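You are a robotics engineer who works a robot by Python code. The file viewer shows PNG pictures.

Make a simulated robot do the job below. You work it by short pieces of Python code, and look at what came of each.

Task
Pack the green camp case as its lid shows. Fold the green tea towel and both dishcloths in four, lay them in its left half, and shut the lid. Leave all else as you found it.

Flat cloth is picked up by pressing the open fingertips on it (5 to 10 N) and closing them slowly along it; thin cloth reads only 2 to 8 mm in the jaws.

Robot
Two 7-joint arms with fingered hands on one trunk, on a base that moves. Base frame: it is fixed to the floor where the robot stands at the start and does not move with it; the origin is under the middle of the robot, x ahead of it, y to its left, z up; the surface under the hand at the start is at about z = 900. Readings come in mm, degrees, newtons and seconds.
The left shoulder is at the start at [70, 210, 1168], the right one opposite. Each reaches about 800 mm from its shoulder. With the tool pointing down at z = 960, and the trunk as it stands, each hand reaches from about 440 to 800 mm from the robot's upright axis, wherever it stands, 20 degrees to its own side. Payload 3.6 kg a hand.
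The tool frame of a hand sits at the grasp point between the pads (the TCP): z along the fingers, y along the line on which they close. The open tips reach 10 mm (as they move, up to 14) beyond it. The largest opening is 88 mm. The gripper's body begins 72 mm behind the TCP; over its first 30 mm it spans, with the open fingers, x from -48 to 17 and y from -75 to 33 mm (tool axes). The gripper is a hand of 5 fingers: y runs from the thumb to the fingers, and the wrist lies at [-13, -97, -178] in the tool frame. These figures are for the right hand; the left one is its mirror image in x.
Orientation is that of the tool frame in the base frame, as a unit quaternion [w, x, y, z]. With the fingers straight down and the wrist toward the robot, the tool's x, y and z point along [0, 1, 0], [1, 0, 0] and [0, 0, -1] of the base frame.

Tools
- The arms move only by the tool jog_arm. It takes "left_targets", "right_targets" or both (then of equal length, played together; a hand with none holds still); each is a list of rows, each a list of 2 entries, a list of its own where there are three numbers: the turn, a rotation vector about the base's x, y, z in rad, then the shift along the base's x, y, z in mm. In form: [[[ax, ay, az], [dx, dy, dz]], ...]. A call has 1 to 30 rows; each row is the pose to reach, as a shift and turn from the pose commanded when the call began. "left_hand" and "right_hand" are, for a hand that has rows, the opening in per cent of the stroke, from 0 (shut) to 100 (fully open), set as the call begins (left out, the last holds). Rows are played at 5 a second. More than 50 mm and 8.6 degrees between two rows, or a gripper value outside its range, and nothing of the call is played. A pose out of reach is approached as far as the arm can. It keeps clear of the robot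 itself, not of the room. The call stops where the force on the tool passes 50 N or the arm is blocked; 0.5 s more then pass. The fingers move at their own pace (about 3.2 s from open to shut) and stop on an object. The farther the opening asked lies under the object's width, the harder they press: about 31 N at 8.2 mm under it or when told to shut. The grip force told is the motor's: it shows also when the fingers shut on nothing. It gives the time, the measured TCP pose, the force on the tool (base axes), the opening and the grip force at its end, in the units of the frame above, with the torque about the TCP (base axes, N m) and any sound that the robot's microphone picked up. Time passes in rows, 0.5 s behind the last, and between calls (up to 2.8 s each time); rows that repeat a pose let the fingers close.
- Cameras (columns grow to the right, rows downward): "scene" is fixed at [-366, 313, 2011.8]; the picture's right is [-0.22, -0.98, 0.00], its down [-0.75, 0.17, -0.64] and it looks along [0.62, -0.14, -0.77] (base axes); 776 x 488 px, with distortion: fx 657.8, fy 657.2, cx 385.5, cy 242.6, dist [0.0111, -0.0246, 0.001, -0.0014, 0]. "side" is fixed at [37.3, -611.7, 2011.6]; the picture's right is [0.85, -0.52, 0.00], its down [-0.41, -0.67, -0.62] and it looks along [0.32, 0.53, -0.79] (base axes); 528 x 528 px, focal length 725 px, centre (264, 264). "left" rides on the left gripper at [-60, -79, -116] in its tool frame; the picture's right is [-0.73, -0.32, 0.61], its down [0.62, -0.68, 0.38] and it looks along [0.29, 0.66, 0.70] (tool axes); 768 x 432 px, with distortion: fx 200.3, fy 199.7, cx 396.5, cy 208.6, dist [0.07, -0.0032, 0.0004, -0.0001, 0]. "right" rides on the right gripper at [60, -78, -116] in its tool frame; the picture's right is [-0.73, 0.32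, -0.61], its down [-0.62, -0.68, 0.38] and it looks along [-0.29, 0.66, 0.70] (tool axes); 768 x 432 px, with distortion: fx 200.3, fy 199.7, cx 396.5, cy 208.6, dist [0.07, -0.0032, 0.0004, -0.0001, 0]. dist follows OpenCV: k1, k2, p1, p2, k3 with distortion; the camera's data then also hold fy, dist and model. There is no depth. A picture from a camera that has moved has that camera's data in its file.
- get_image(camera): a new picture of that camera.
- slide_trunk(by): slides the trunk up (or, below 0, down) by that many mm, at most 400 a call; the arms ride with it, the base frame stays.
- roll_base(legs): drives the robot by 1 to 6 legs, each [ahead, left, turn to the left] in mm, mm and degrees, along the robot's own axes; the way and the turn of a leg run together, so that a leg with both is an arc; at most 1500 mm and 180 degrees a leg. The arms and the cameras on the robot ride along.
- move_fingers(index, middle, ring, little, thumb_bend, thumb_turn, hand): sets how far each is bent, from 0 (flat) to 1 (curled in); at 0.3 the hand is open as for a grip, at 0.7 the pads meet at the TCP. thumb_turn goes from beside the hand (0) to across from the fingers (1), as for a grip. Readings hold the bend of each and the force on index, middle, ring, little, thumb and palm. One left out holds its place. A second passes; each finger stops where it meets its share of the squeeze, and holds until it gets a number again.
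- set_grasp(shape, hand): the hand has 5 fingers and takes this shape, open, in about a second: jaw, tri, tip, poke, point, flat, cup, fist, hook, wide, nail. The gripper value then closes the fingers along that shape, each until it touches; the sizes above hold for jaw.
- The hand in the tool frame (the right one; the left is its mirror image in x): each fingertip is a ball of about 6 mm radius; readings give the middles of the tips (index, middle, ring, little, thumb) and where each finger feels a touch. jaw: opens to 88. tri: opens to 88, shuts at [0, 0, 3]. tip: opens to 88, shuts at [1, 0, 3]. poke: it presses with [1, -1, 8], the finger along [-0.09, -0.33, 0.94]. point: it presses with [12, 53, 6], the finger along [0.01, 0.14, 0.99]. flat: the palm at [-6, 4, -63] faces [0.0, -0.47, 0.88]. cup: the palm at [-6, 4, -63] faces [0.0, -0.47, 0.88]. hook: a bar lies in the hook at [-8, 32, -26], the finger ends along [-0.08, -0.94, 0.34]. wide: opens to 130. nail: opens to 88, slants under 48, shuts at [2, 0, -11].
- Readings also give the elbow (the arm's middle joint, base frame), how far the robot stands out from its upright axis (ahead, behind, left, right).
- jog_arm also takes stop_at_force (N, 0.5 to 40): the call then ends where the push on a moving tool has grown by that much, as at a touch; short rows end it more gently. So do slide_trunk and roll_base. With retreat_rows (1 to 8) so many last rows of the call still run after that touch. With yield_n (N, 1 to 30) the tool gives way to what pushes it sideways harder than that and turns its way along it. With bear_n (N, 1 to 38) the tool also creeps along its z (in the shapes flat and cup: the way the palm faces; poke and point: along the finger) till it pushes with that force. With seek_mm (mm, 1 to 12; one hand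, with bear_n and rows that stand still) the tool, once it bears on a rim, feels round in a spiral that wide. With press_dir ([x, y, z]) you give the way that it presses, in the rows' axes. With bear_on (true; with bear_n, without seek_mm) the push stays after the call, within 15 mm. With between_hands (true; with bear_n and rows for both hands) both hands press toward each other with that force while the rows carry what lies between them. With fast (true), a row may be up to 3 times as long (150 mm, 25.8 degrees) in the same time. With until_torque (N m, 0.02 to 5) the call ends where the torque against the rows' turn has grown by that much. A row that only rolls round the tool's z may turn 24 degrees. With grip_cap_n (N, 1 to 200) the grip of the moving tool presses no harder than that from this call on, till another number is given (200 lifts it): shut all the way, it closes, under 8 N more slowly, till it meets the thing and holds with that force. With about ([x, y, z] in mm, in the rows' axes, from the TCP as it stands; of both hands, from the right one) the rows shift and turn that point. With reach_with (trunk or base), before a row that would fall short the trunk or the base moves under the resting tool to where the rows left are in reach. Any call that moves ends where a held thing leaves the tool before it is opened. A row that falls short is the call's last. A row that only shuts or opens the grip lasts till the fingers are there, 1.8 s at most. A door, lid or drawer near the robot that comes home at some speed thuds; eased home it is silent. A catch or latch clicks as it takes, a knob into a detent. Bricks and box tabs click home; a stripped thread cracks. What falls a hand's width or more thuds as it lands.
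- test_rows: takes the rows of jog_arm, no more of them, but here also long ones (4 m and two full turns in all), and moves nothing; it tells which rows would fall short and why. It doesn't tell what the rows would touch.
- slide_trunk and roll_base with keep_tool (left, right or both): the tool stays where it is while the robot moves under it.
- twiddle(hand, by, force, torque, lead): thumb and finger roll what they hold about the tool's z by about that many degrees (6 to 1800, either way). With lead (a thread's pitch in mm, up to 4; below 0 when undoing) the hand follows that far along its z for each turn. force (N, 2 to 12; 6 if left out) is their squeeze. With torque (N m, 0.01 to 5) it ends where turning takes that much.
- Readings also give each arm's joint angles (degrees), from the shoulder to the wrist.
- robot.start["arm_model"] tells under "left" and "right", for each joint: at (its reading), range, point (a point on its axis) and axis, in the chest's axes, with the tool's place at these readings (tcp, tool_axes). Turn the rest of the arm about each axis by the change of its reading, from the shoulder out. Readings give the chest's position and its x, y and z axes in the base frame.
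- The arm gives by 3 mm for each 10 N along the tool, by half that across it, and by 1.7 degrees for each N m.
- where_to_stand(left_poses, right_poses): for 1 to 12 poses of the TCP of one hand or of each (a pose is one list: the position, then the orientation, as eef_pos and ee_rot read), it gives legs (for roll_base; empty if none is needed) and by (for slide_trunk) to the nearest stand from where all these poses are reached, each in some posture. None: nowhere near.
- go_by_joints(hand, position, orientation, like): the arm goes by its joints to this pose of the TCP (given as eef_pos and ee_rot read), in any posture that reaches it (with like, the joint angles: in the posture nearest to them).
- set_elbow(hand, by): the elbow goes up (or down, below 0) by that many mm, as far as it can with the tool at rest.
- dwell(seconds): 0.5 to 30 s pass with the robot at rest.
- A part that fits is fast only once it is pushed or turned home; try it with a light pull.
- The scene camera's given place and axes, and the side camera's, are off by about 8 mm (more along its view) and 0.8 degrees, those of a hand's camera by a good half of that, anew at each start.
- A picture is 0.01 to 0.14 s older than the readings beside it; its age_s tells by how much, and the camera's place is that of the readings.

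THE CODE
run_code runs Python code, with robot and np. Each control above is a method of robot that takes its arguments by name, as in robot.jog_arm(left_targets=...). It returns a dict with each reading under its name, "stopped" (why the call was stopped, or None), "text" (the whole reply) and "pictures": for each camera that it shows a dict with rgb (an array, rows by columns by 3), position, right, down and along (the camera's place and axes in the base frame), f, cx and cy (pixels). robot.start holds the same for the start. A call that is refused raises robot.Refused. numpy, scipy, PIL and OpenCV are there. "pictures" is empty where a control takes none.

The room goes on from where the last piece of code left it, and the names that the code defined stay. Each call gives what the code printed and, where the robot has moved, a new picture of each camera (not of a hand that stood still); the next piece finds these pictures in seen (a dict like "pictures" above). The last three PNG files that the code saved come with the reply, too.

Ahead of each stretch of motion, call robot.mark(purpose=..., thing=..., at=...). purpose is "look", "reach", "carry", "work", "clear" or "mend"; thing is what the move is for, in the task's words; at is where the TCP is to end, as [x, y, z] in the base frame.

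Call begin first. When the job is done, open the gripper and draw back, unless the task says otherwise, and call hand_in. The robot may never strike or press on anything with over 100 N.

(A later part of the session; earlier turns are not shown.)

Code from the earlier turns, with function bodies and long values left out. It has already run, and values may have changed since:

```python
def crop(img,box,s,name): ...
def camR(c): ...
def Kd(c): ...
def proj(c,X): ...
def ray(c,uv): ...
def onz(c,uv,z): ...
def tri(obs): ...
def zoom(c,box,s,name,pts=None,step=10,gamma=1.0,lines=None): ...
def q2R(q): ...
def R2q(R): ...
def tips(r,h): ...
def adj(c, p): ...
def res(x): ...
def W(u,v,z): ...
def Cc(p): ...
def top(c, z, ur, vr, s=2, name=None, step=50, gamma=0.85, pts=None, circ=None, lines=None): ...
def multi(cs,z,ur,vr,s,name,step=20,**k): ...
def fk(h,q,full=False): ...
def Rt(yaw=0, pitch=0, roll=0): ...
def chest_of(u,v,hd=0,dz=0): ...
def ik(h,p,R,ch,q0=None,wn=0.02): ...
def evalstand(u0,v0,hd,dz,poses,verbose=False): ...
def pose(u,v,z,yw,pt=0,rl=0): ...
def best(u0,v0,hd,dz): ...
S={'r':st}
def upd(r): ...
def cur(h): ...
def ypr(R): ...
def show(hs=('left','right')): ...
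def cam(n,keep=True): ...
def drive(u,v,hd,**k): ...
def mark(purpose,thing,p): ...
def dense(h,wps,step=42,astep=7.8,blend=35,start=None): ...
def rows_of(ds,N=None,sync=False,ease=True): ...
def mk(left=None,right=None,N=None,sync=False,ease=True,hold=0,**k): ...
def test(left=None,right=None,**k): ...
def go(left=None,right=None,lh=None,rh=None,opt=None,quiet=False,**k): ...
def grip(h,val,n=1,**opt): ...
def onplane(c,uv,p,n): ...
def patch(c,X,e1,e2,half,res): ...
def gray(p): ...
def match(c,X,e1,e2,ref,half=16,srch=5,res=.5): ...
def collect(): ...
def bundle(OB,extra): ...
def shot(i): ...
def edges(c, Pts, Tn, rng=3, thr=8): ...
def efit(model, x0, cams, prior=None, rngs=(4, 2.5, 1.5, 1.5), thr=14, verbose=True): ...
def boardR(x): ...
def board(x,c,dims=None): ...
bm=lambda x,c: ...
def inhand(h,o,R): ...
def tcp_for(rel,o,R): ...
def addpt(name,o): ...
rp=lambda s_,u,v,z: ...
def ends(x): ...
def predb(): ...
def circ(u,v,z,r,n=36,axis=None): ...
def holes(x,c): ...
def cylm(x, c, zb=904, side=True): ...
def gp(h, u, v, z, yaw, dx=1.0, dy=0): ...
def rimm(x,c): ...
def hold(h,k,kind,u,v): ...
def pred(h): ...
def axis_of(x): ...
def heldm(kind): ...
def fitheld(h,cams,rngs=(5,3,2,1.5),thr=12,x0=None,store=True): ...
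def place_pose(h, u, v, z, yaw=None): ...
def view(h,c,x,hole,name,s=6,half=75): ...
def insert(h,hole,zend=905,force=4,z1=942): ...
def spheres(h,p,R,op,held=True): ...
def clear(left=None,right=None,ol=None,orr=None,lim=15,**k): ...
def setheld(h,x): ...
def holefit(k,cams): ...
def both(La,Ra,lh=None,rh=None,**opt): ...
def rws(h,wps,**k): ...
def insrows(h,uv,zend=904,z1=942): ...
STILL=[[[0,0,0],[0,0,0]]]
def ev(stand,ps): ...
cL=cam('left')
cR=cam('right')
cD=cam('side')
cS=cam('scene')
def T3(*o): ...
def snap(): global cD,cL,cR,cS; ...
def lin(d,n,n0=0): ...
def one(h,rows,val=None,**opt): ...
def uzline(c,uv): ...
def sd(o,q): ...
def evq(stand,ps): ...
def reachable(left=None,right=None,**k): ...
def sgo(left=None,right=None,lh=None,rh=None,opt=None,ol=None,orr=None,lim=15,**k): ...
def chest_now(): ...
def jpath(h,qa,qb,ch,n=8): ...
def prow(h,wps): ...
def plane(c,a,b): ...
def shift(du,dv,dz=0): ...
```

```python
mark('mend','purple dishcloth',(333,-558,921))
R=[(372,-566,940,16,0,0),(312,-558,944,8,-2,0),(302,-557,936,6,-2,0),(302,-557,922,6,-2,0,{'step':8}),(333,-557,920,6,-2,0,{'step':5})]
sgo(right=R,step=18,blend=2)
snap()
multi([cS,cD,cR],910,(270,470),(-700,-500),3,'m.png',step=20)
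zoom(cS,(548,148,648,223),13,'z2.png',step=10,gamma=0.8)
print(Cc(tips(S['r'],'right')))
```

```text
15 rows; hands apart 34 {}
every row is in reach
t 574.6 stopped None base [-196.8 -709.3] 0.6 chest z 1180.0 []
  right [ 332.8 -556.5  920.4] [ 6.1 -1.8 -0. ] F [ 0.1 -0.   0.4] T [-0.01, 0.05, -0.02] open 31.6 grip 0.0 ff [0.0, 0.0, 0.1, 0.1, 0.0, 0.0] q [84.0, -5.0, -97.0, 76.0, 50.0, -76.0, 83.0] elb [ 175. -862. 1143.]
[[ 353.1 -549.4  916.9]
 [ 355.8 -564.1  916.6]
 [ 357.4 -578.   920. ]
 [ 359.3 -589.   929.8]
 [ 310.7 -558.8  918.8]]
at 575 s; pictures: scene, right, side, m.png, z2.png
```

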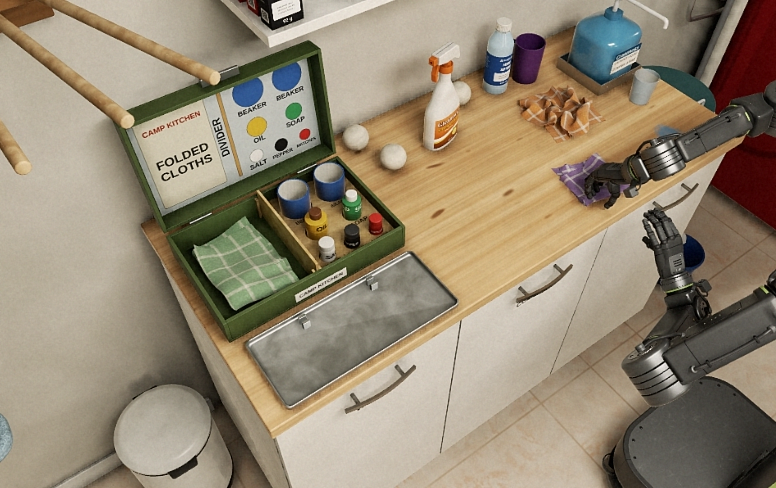

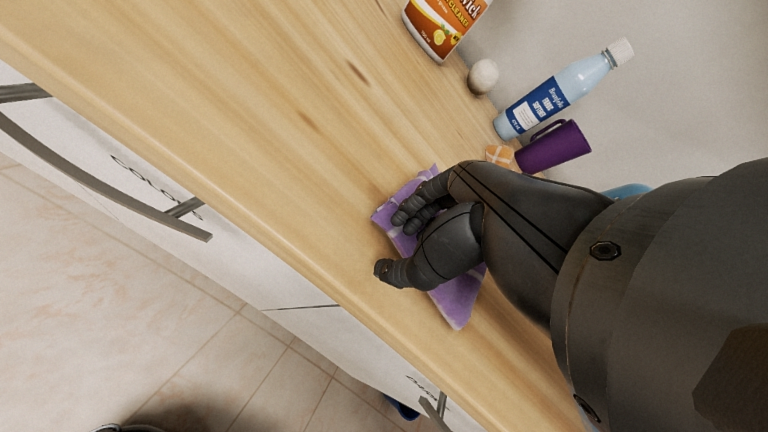

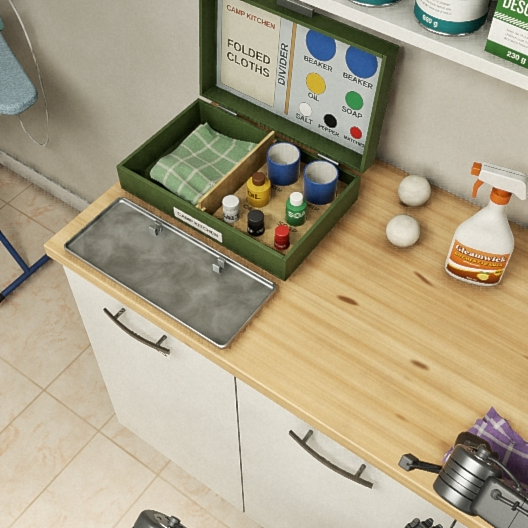

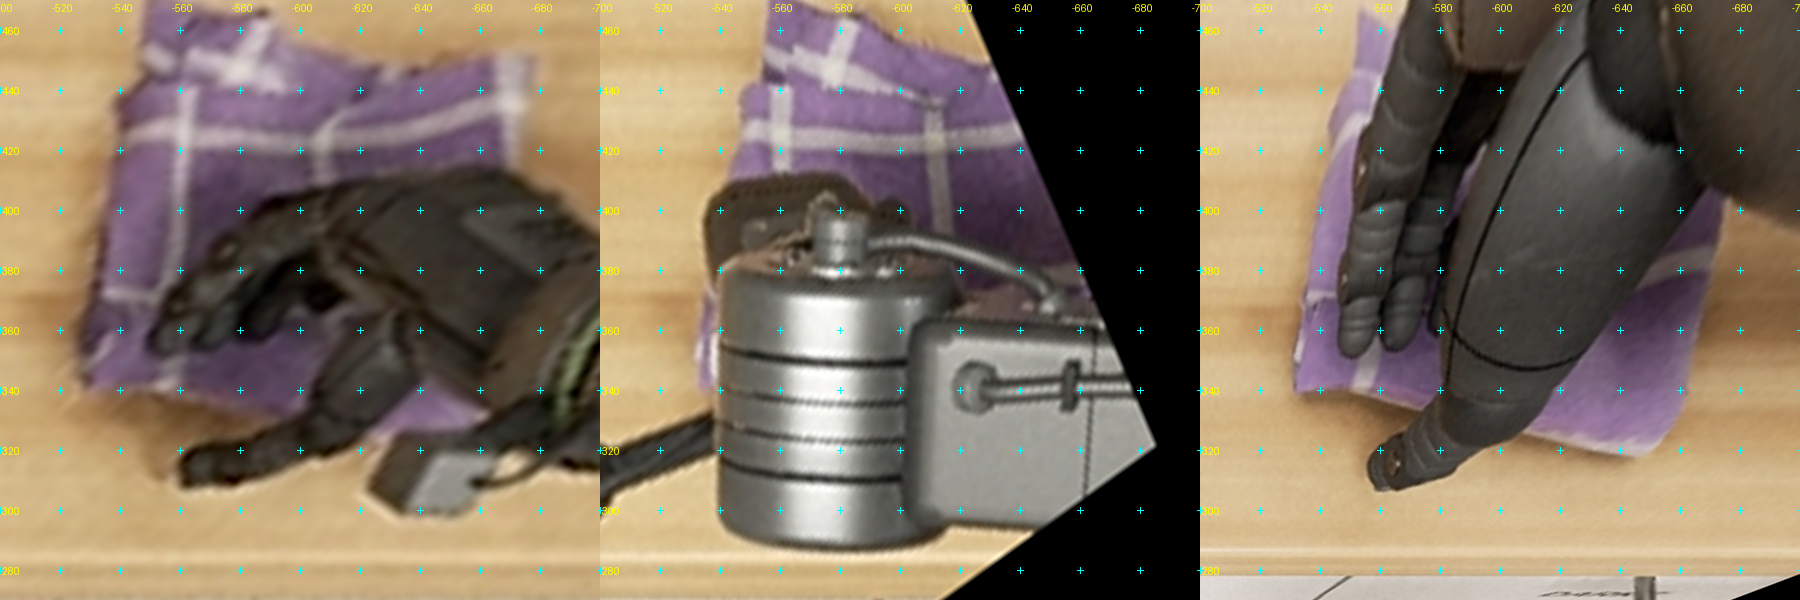

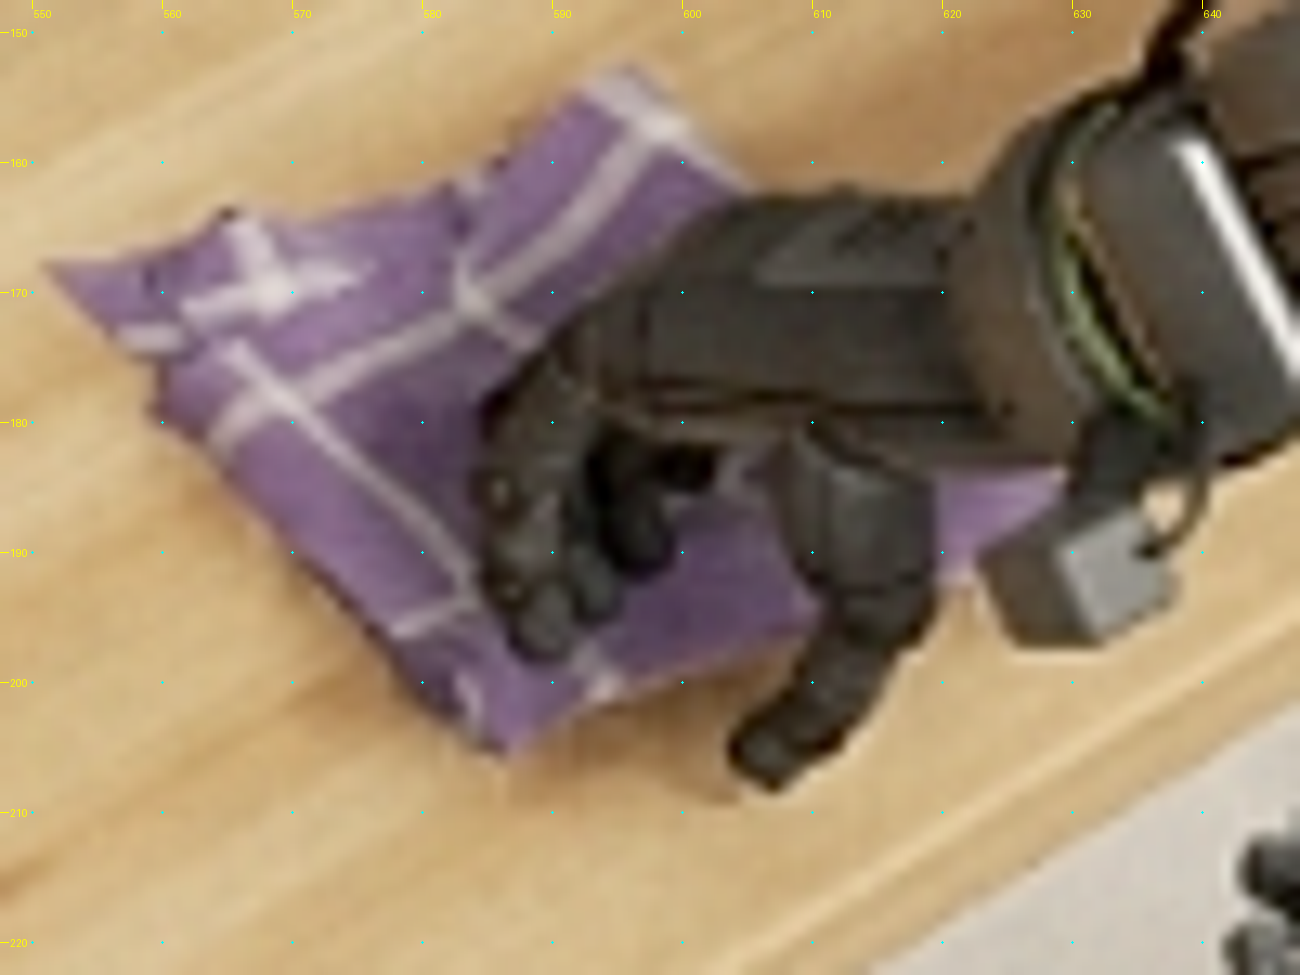

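```python
mark('mend','purple dishcloth',(431,-566,912))
R=[(336,-557,942,6,-2,0),(415,-565,945,3,-2.3,0),(431,-566,936,2,-2.3,0),(431,-566,917,2,-2.3,0,{'step':9})]
sgo(right=R,rh=60,step=22,blend=3)
snap()
multi([cS,cD,cR],907,(300,500),(-700,-500),3,'m.png',step=20)
print(Cc(tips(S['r'],'right')))
```

```text
9 rows; hands apart 57 {}
every row is in reach
t 576.8 stopped None base [-196.8 -709.3] 0.6 chest z 1180.0 []
  right [ 431.7 -566.1  916.5] [ 1.9 -2.3  0.2] F [-0.  -0.5  0.5] T [0.06, 0.02, 0.06] open 51.9 grip 0.1 ff [0.0, 0.0, 0.0, 0.0, 0.0, 0.1] q [81.0, -15.0, -92.0, 42.0, 53.0, -65.0, 64.0] elb [ 159. -812. 1134.]
[[ 462.9 -559.8  912.7]
 [ 464.4 -574.   912.5]
 [ 466.  -588.2  915.1]
 [ 468.6 -601.2  924.8]
 [ 398.3 -568.6  915.8]]
at 577 s; pictures: scene, right, side, m.png
```

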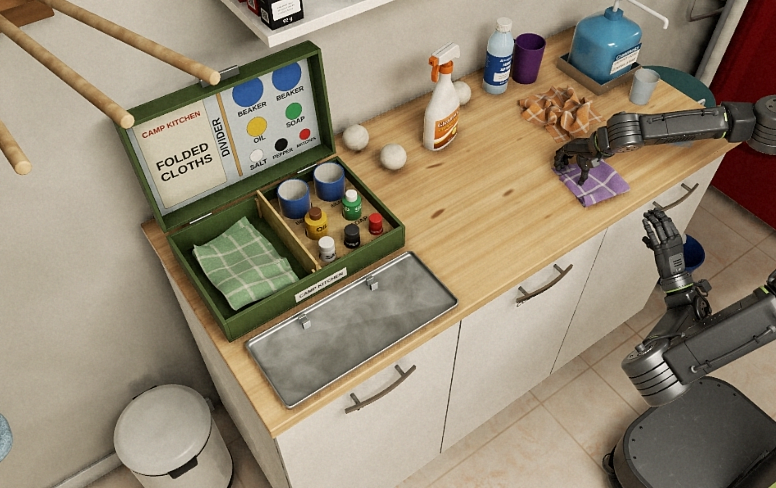

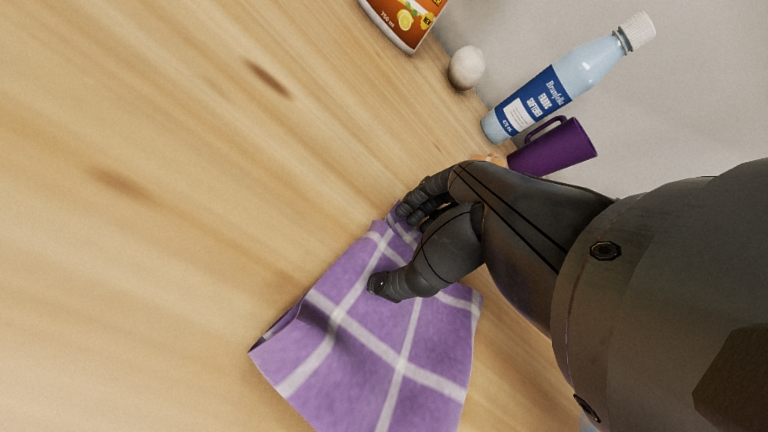

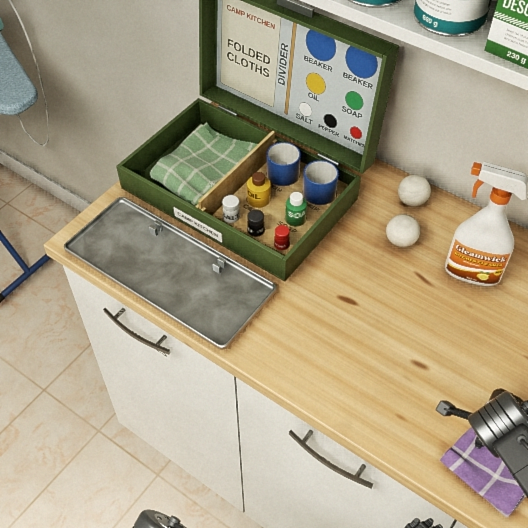

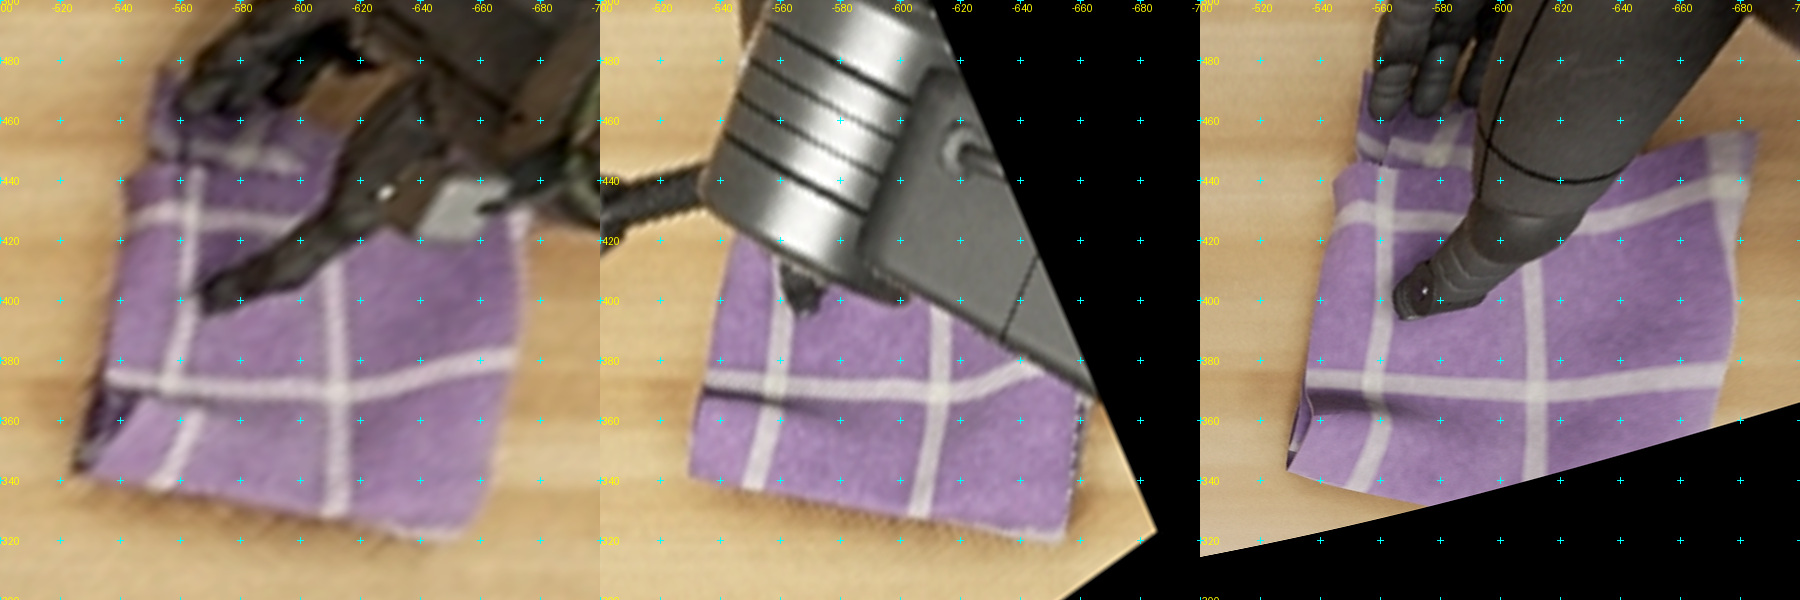

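```python
one('right',STILL*6,bear_n=4)
print(Cc(tips(S['r'],'right')))
one('right',[shift(2.5*k,0) for k in range(1,5)]+[shift(10,0)],val=36,bear_n=4)
snap()
multi([cS,cD,cR],907,(300,500),(-700,-500),3,'m.png',step=20)
zoom(cR,(230,160,500,432),4,'z1.png',step=20,gamma=0.7)
print(Cc(tips(S['r'],'right')))
```

```text
t 578.1 stopped None base [-196.8 -709.3] 0.6 chest z 1180.0 []
  left [ 210.5 -584.4  925.5] [-10.4  84.3  -2.7] F [-1.3 -3.2 -4.1] T [-0.32, -0.44, 0.51] open 70.6 grip 0.1 ff [0.1, 0.0, 0.0, 0.1, 0.1, 0.0] q [23.0, 50.0, -87.0, 115.0, -102.0, -81.0, 123.0] elb [ -45. -281.  981.]
  right [ 431.5 -566.4  914.2] [ 1.9 -2.2  0.2] F [ 0.2 -0.3  2.3] T [0.03, 0.05, 0.03] open 51.9 grip 0.0 ff [0.1, 0.0, 0.1, 0.0, 0.1, 0.0] q [81.0, -15.0, -92.0, 42.0, 53.0, -65.0, 64.0] elb [ 159. -812. 1133.]
[[ 462.7 -560.2  910.4]
 [ 464.1 -574.3  910.2]
 [ 465.8 -588.6  912.8]
 [ 468.3 -601.5  922.5]
 [ 398.1 -568.9  913.5]]
t 579.7 stopped None base [-196.8 -709.3] 0.6 chest z 1180.1 []
  left [ 210.5 -584.5  925.6] [-10.4  84.3  -2.7] F [-1.5 -3.6 -4.5] T [-0.35, -0.47, 0.55] open 70.6 grip 0.0 ff [0.0, 0.0, 0.0, 0.1, 0.0, 0.0] q [23.0, 50.0, -87.0, 115.0, -102.0, -81.0, 123.0] elb [ -45. -281.  981.]
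  right [ 441.8 -566.1  912.2] [ 1.9 -2.2  0.2] F [ 0.3 -0.2  1.7] T [0.02, -0.06, 0.01] open 18.3 grip 1.9 ff [0.1, 0.1, 0.1, 0.0, 0.1, 0.1] q [80.0, -18.0, -91.0, 34.0, 54.0, -63.0, 60.0] elb [ 153. -797. 1132.]
[[ 455.8 -560.4  909. ]
 [ 454.7 -574.5  909.5]
 [ 453.7 -589.4  911.6]
 [ 455.2 -601.9  922.1]
 [ 432.6 -565.7  912.7]]
at 580 s; pictures: scene, right, side, m.png, z1.png
```

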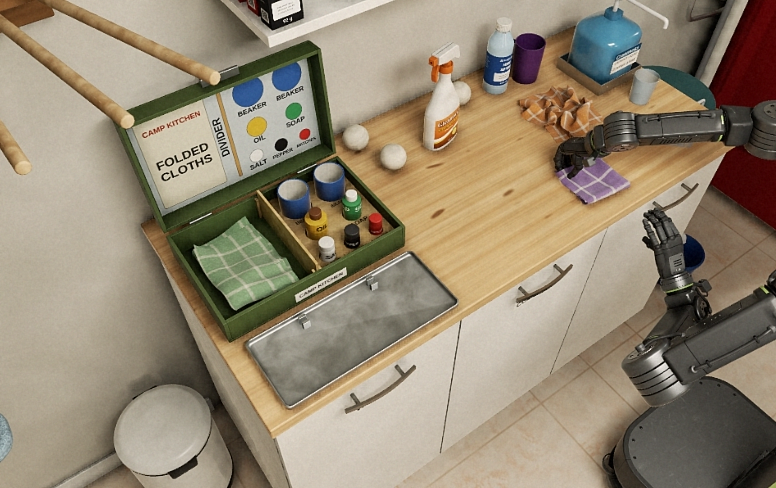

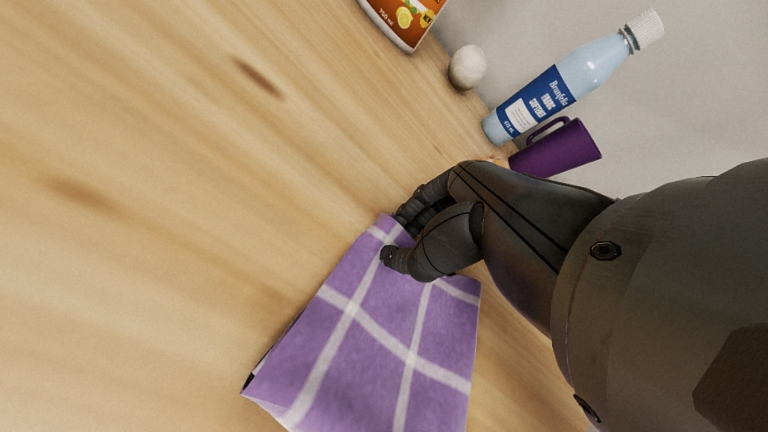

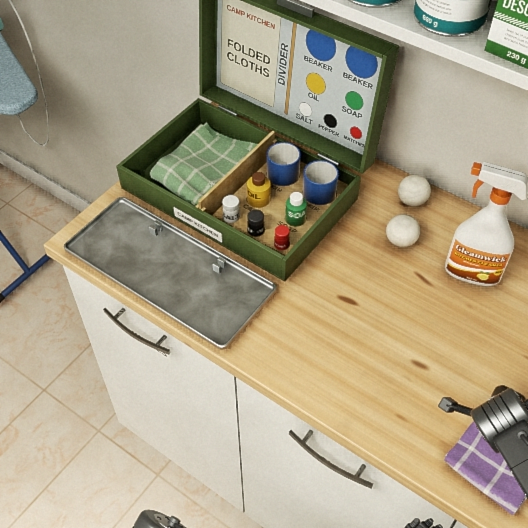

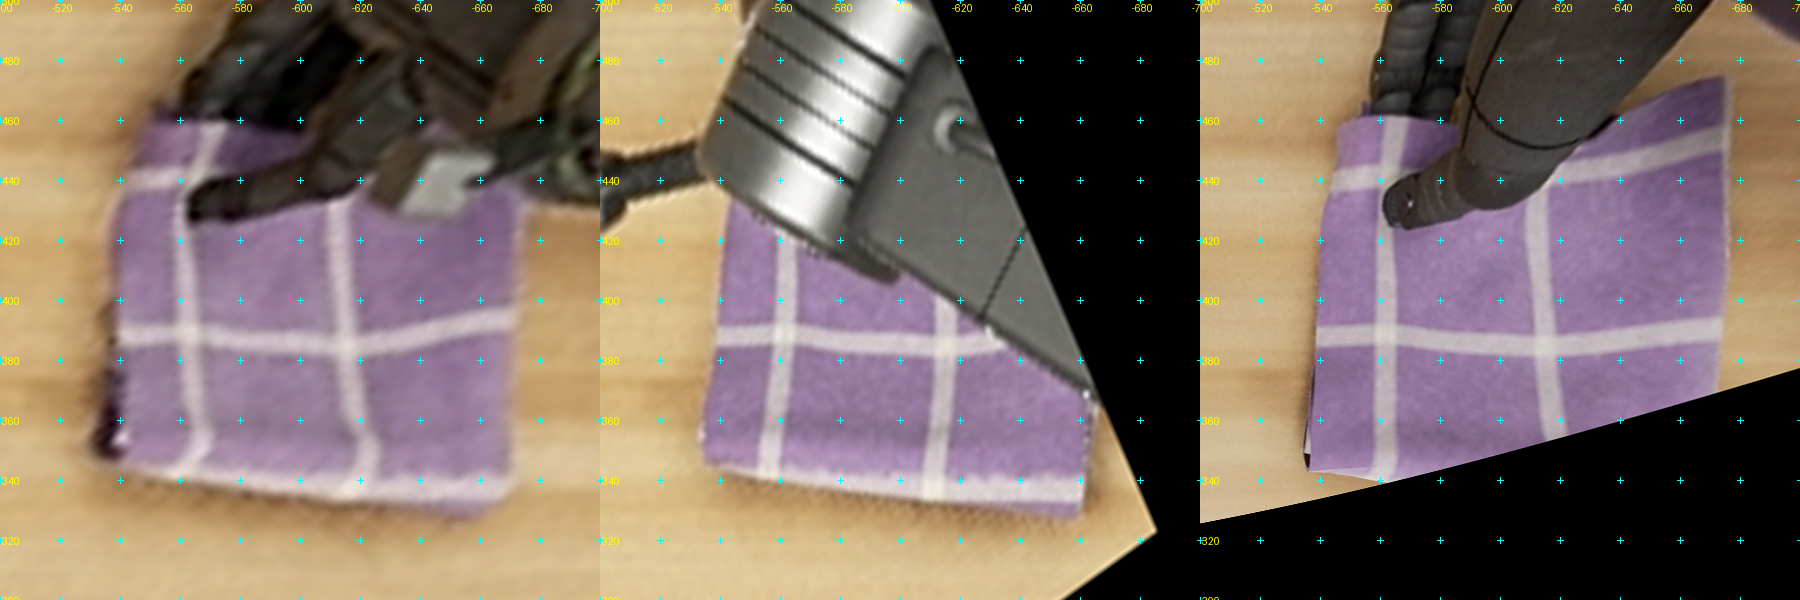

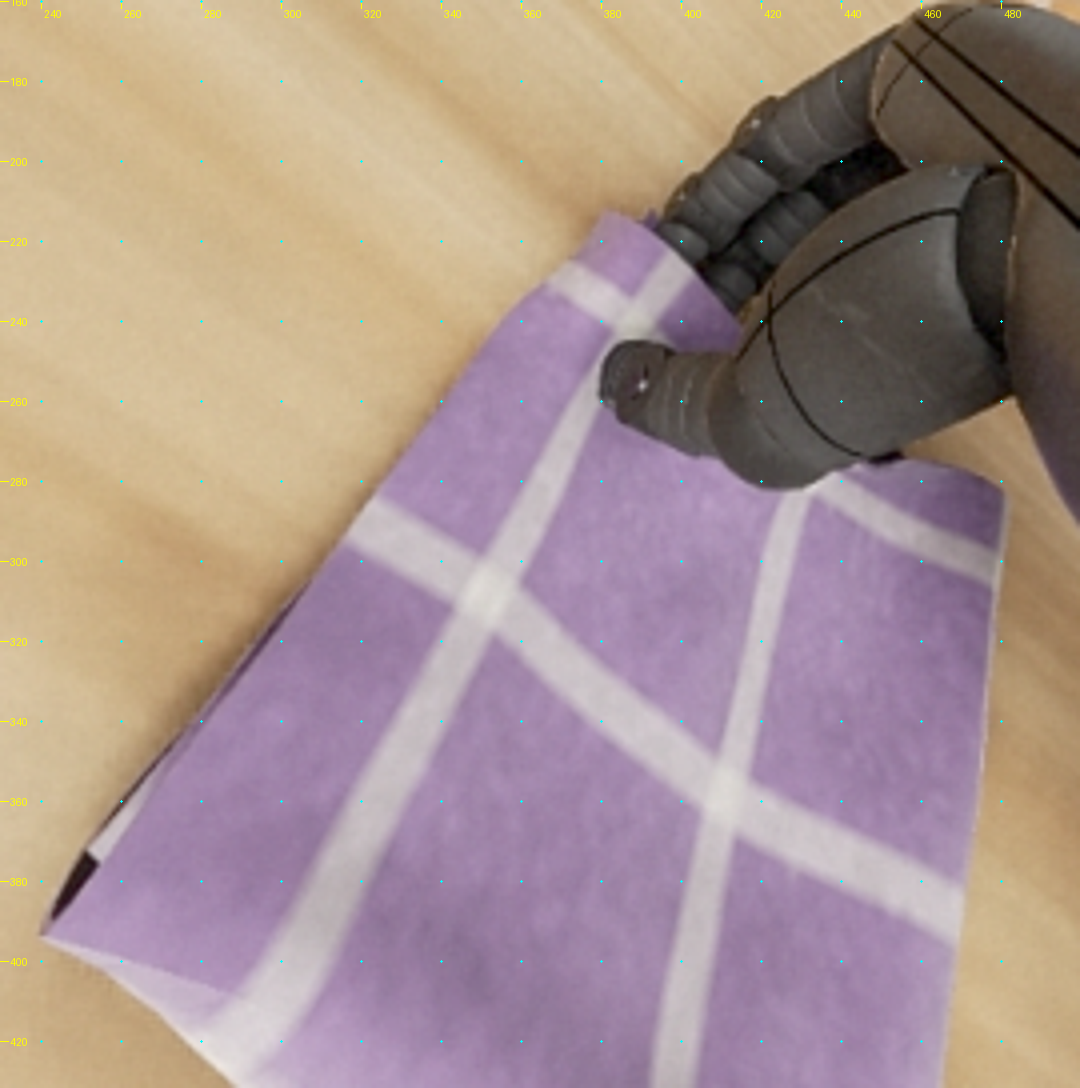

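```python
mark('reach','purple dishcloth',(422,-603,913))
R=[(443,-566,936,4,-1,0),(426,-598,940,16,0.6,0),(422,-603,932,19,0.6,0),(422,-603,914,19,0.6,0,{'step':9})]
sgo(right=R,rh=36,step=15,blend=3)
one('right',STILL*4,bear_n=7)
snap()
multi([cS,cD,cR],907,(300,500),(-700,-500),3,'m.png',step=20)
print(Cc(tips(S['r'],'right')))
```

```text
8 rows; hands apart 104 {}
every row is in reach
t 581.1 stopped stopped in row 4 (right hand): the held thing left the tool; the commanded pose is now the measured one base [-196.8 -709.3] 0.6 chest z 1180.0 []
  right [ 432.3 -588.   937.4] [11.7  0.2 -0.3] F [-0.3 -0.2  0.1] T [0.02, -0.02, 0.0] open 29.6 grip 0.1 ff [0.1, 0.0, 0.1, 0.1, 0.0, 0.0] q [83.0, -5.0, -91.0, 56.0, 52.0, -64.0, 59.0] elb [ 174. -862. 1141.]
t 582.3 stopped None base [-196.8 -709.3] 0.6 chest z 1180.0 []
  left [ 210.7 -584.4  925.5] [-10.4  84.3  -2.7] F [-1.1 -3.2 -4.1] T [-0.31, -0.44, 0.51] open 70.6 grip 0.1 ff [0.1, 0.1, 0.0, 0.0, 0.1, 0.0] q [23.0, 50.0, -87.0, 115.0, -102.0, -81.0, 123.0] elb [ -45. -281.  981.]
  right [ 432.4 -587.   927.5] [11.7 -0.  -0.4] F [-0.1 -0.3  0.4] T [0.03, 0.02, 0.03] open 32.0 grip 0.0 ff [0.1, 0.1, 0.0, 0.0, 0.0, 0.0] q [82.0, -5.0, -91.0, 55.0, 52.0, -63.0, 59.0] elb [ 174. -861. 1135.]
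[[ 453.4 -578.   924.6]
 [ 455.4 -591.3  924.2]
 [ 459.2 -605.3  928. ]
 [ 462.9 -617.5  938.8]
 [ 411.2 -591.4  925.9]]
at 582 s; pictures: scene, right, side, m.png
```

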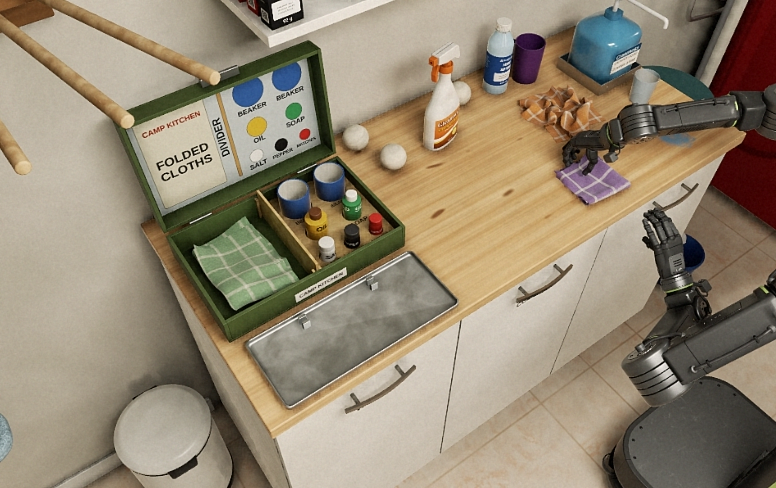

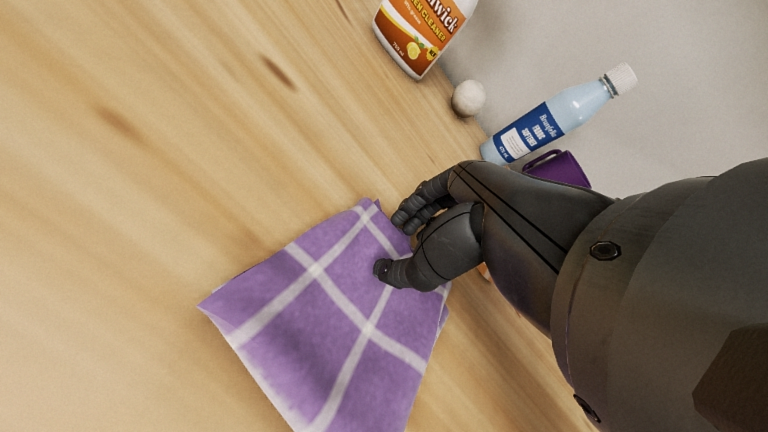

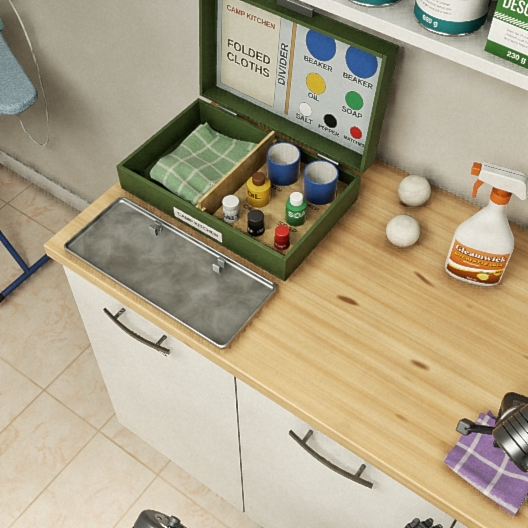

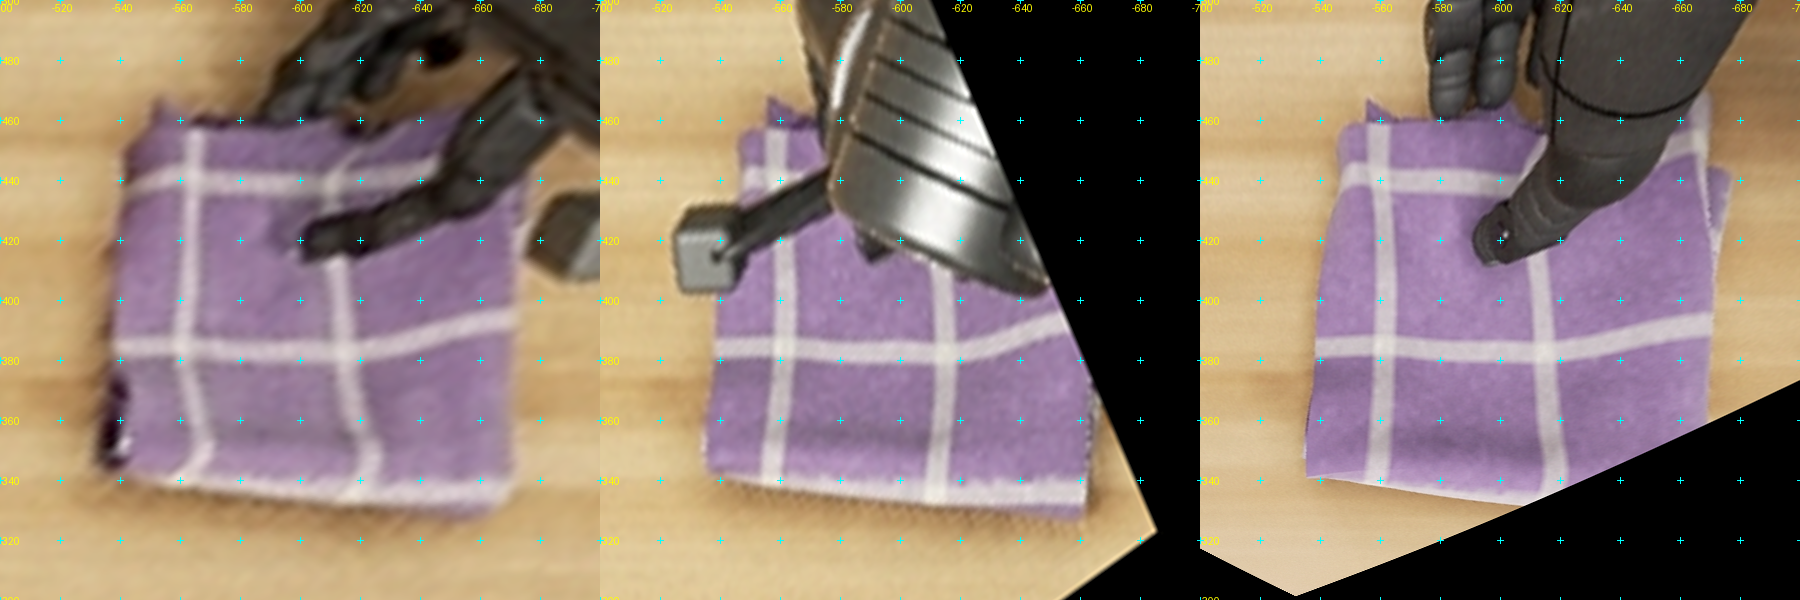

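```python
sgo(right=[(422,-603,924,19,0.6,0),(420,-603,914,19,0.6,0,{'step':8})],step=12,blend=2)
one('right',STILL*4,bear_n=7)
print(Cc(tips(S['r'],'right')))
```

```text
5 rows; hands apart 102 {}
every row is in reach
t 584.4 stopped None base [-196.8 -709.3] 0.6 chest z 1180.0 []
  right [ 419.6 -603.   913.8] [18.9  0.7  0.1] F [-0.3 -0.3  1.1] T [-0.01, -0.1, -0.04] open 32.4 grip 0.1 ff [0.0, 0.0, 0.1, 0.0, 0.0, 0.1] q [80.0, 2.0, -91.0, 65.0, 51.0, -60.0, 56.0] elb [ 177. -897. 1125.]
t 585.8 stopped None base [-196.8 -709.3] 0.6 chest z 1180.1 []
  left [ 210.2 -584.5  925.6] [-10.4  84.3  -2.7] F [-1.  -3.3 -4.1] T [-0.31, -0.44, 0.51] open 70.6 grip 0.1 ff [0.1, 0.0, 0.1, 0.0, 0.0, 0.1] q [23.0, 50.0, -87.0, 115.0, -102.0, -81.0, 123.0] elb [ -45. -281.  981.]
  right [ 419.8 -602.7  913. ] [19.   0.8 -0. ] F [ 0.2 -0.2  6.6] T [-0.04, -0.02, -0.03] open 30.4 grip 0.0 ff [0.1, 0.1, 0.0, 0.1, 0.1, 0.0] q [80.0, 2.0, -91.0, 65.0, 51.0, -59.0, 55.0] elb [ 176. -896. 1124.]
[[ 439.1 -590.3  909.6]
 [ 442.6 -605.   911. ]
 [ 448.7 -617.5  913.6]
 [ 453.8 -629.3  924.4]
 [ 399.1 -610.4  909.6]]
at 586 s; pictures: scene, right, side
```

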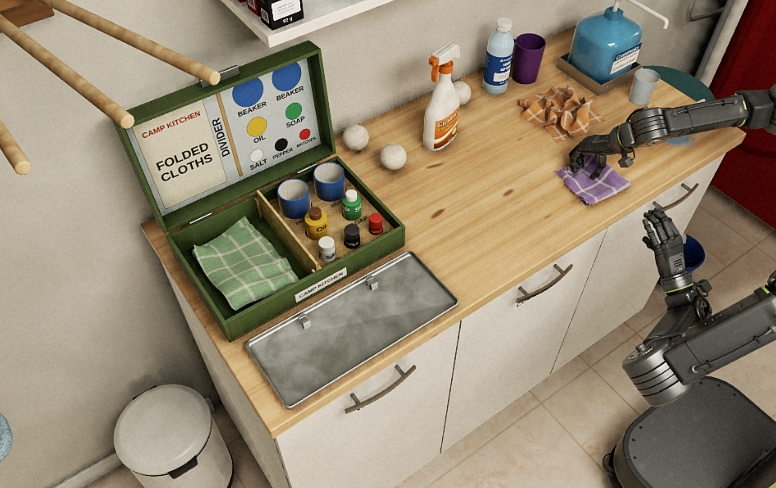

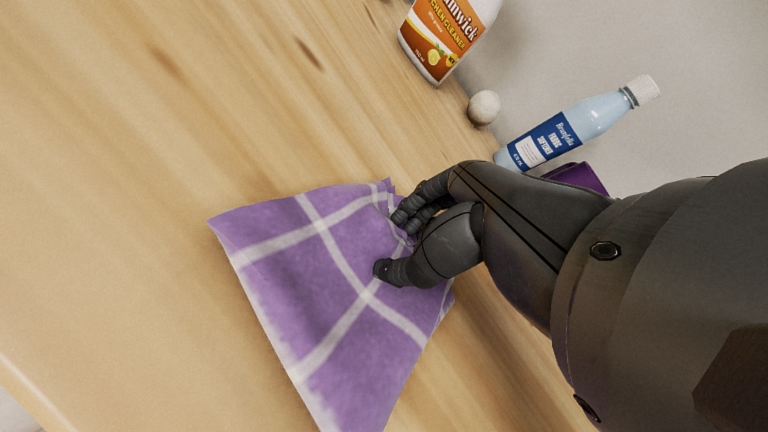

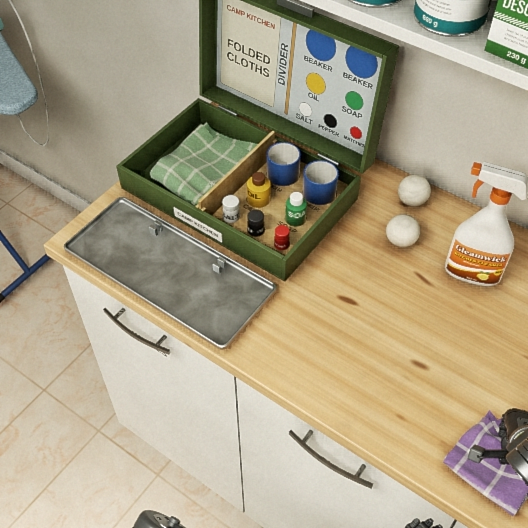

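```python
z0=Cc(cur('right')[0])[2]
mark('carry','purple dishcloth',(329,-598,913))
ss=[0.04,0.12,0.23,0.35,0.47,0.59,0.71,0.83,0.93,1]
wp=[(419.8-91*s_,-602.7+6*s_,z0,19+6*s_,0.8,0) for s_ in ss]
one('right',prow('right',wp),bear_n=7)
snap()
multi([cS,cD,cR],910,(220,420),(-700,-500),3,'m.png',step=20)
zoom(cL,(340,160,600,360),4,'z1.png',step=20,gamma=0.7)
zoom(cS,(570,165,670,245),12,'z2.png',step=10,gamma=0.8)
```

```text
t 588.4 stopped None base [-196.8 -709.3] 0.6 chest z 1180.0 []
  left [ 210.4 -584.6  925.6] [-10.4  84.3  -2.7] F [-1.5 -3.  -4.4] T [-0.32, -0.45, 0.48] open 70.6 grip 0.1 ff [0.1, 0.1, 0.0, 0.1, 0.0, 0.0] q [23.0, 50.0, -87.0, 115.0, -102.0, -81.0, 123.0] elb [ -45. -281.  981.]
  right [ 329.1 -596.   912.8] [25.1  1.2 -0.2] F [ 2.7 -0.   8. ] T [-0.06, 0.02, 0.01] open 32.0 grip 0.0 ff [0.0, 0.1, 0.0, 0.1, 0.0, 0.0] q [78.0, 9.0, -92.0, 90.0, 44.0, -67.0, 66.0] elb [ 175. -934. 1115.]
at 589 s; pictures: scene, right, side, m.png, z1.png, z2.png
```

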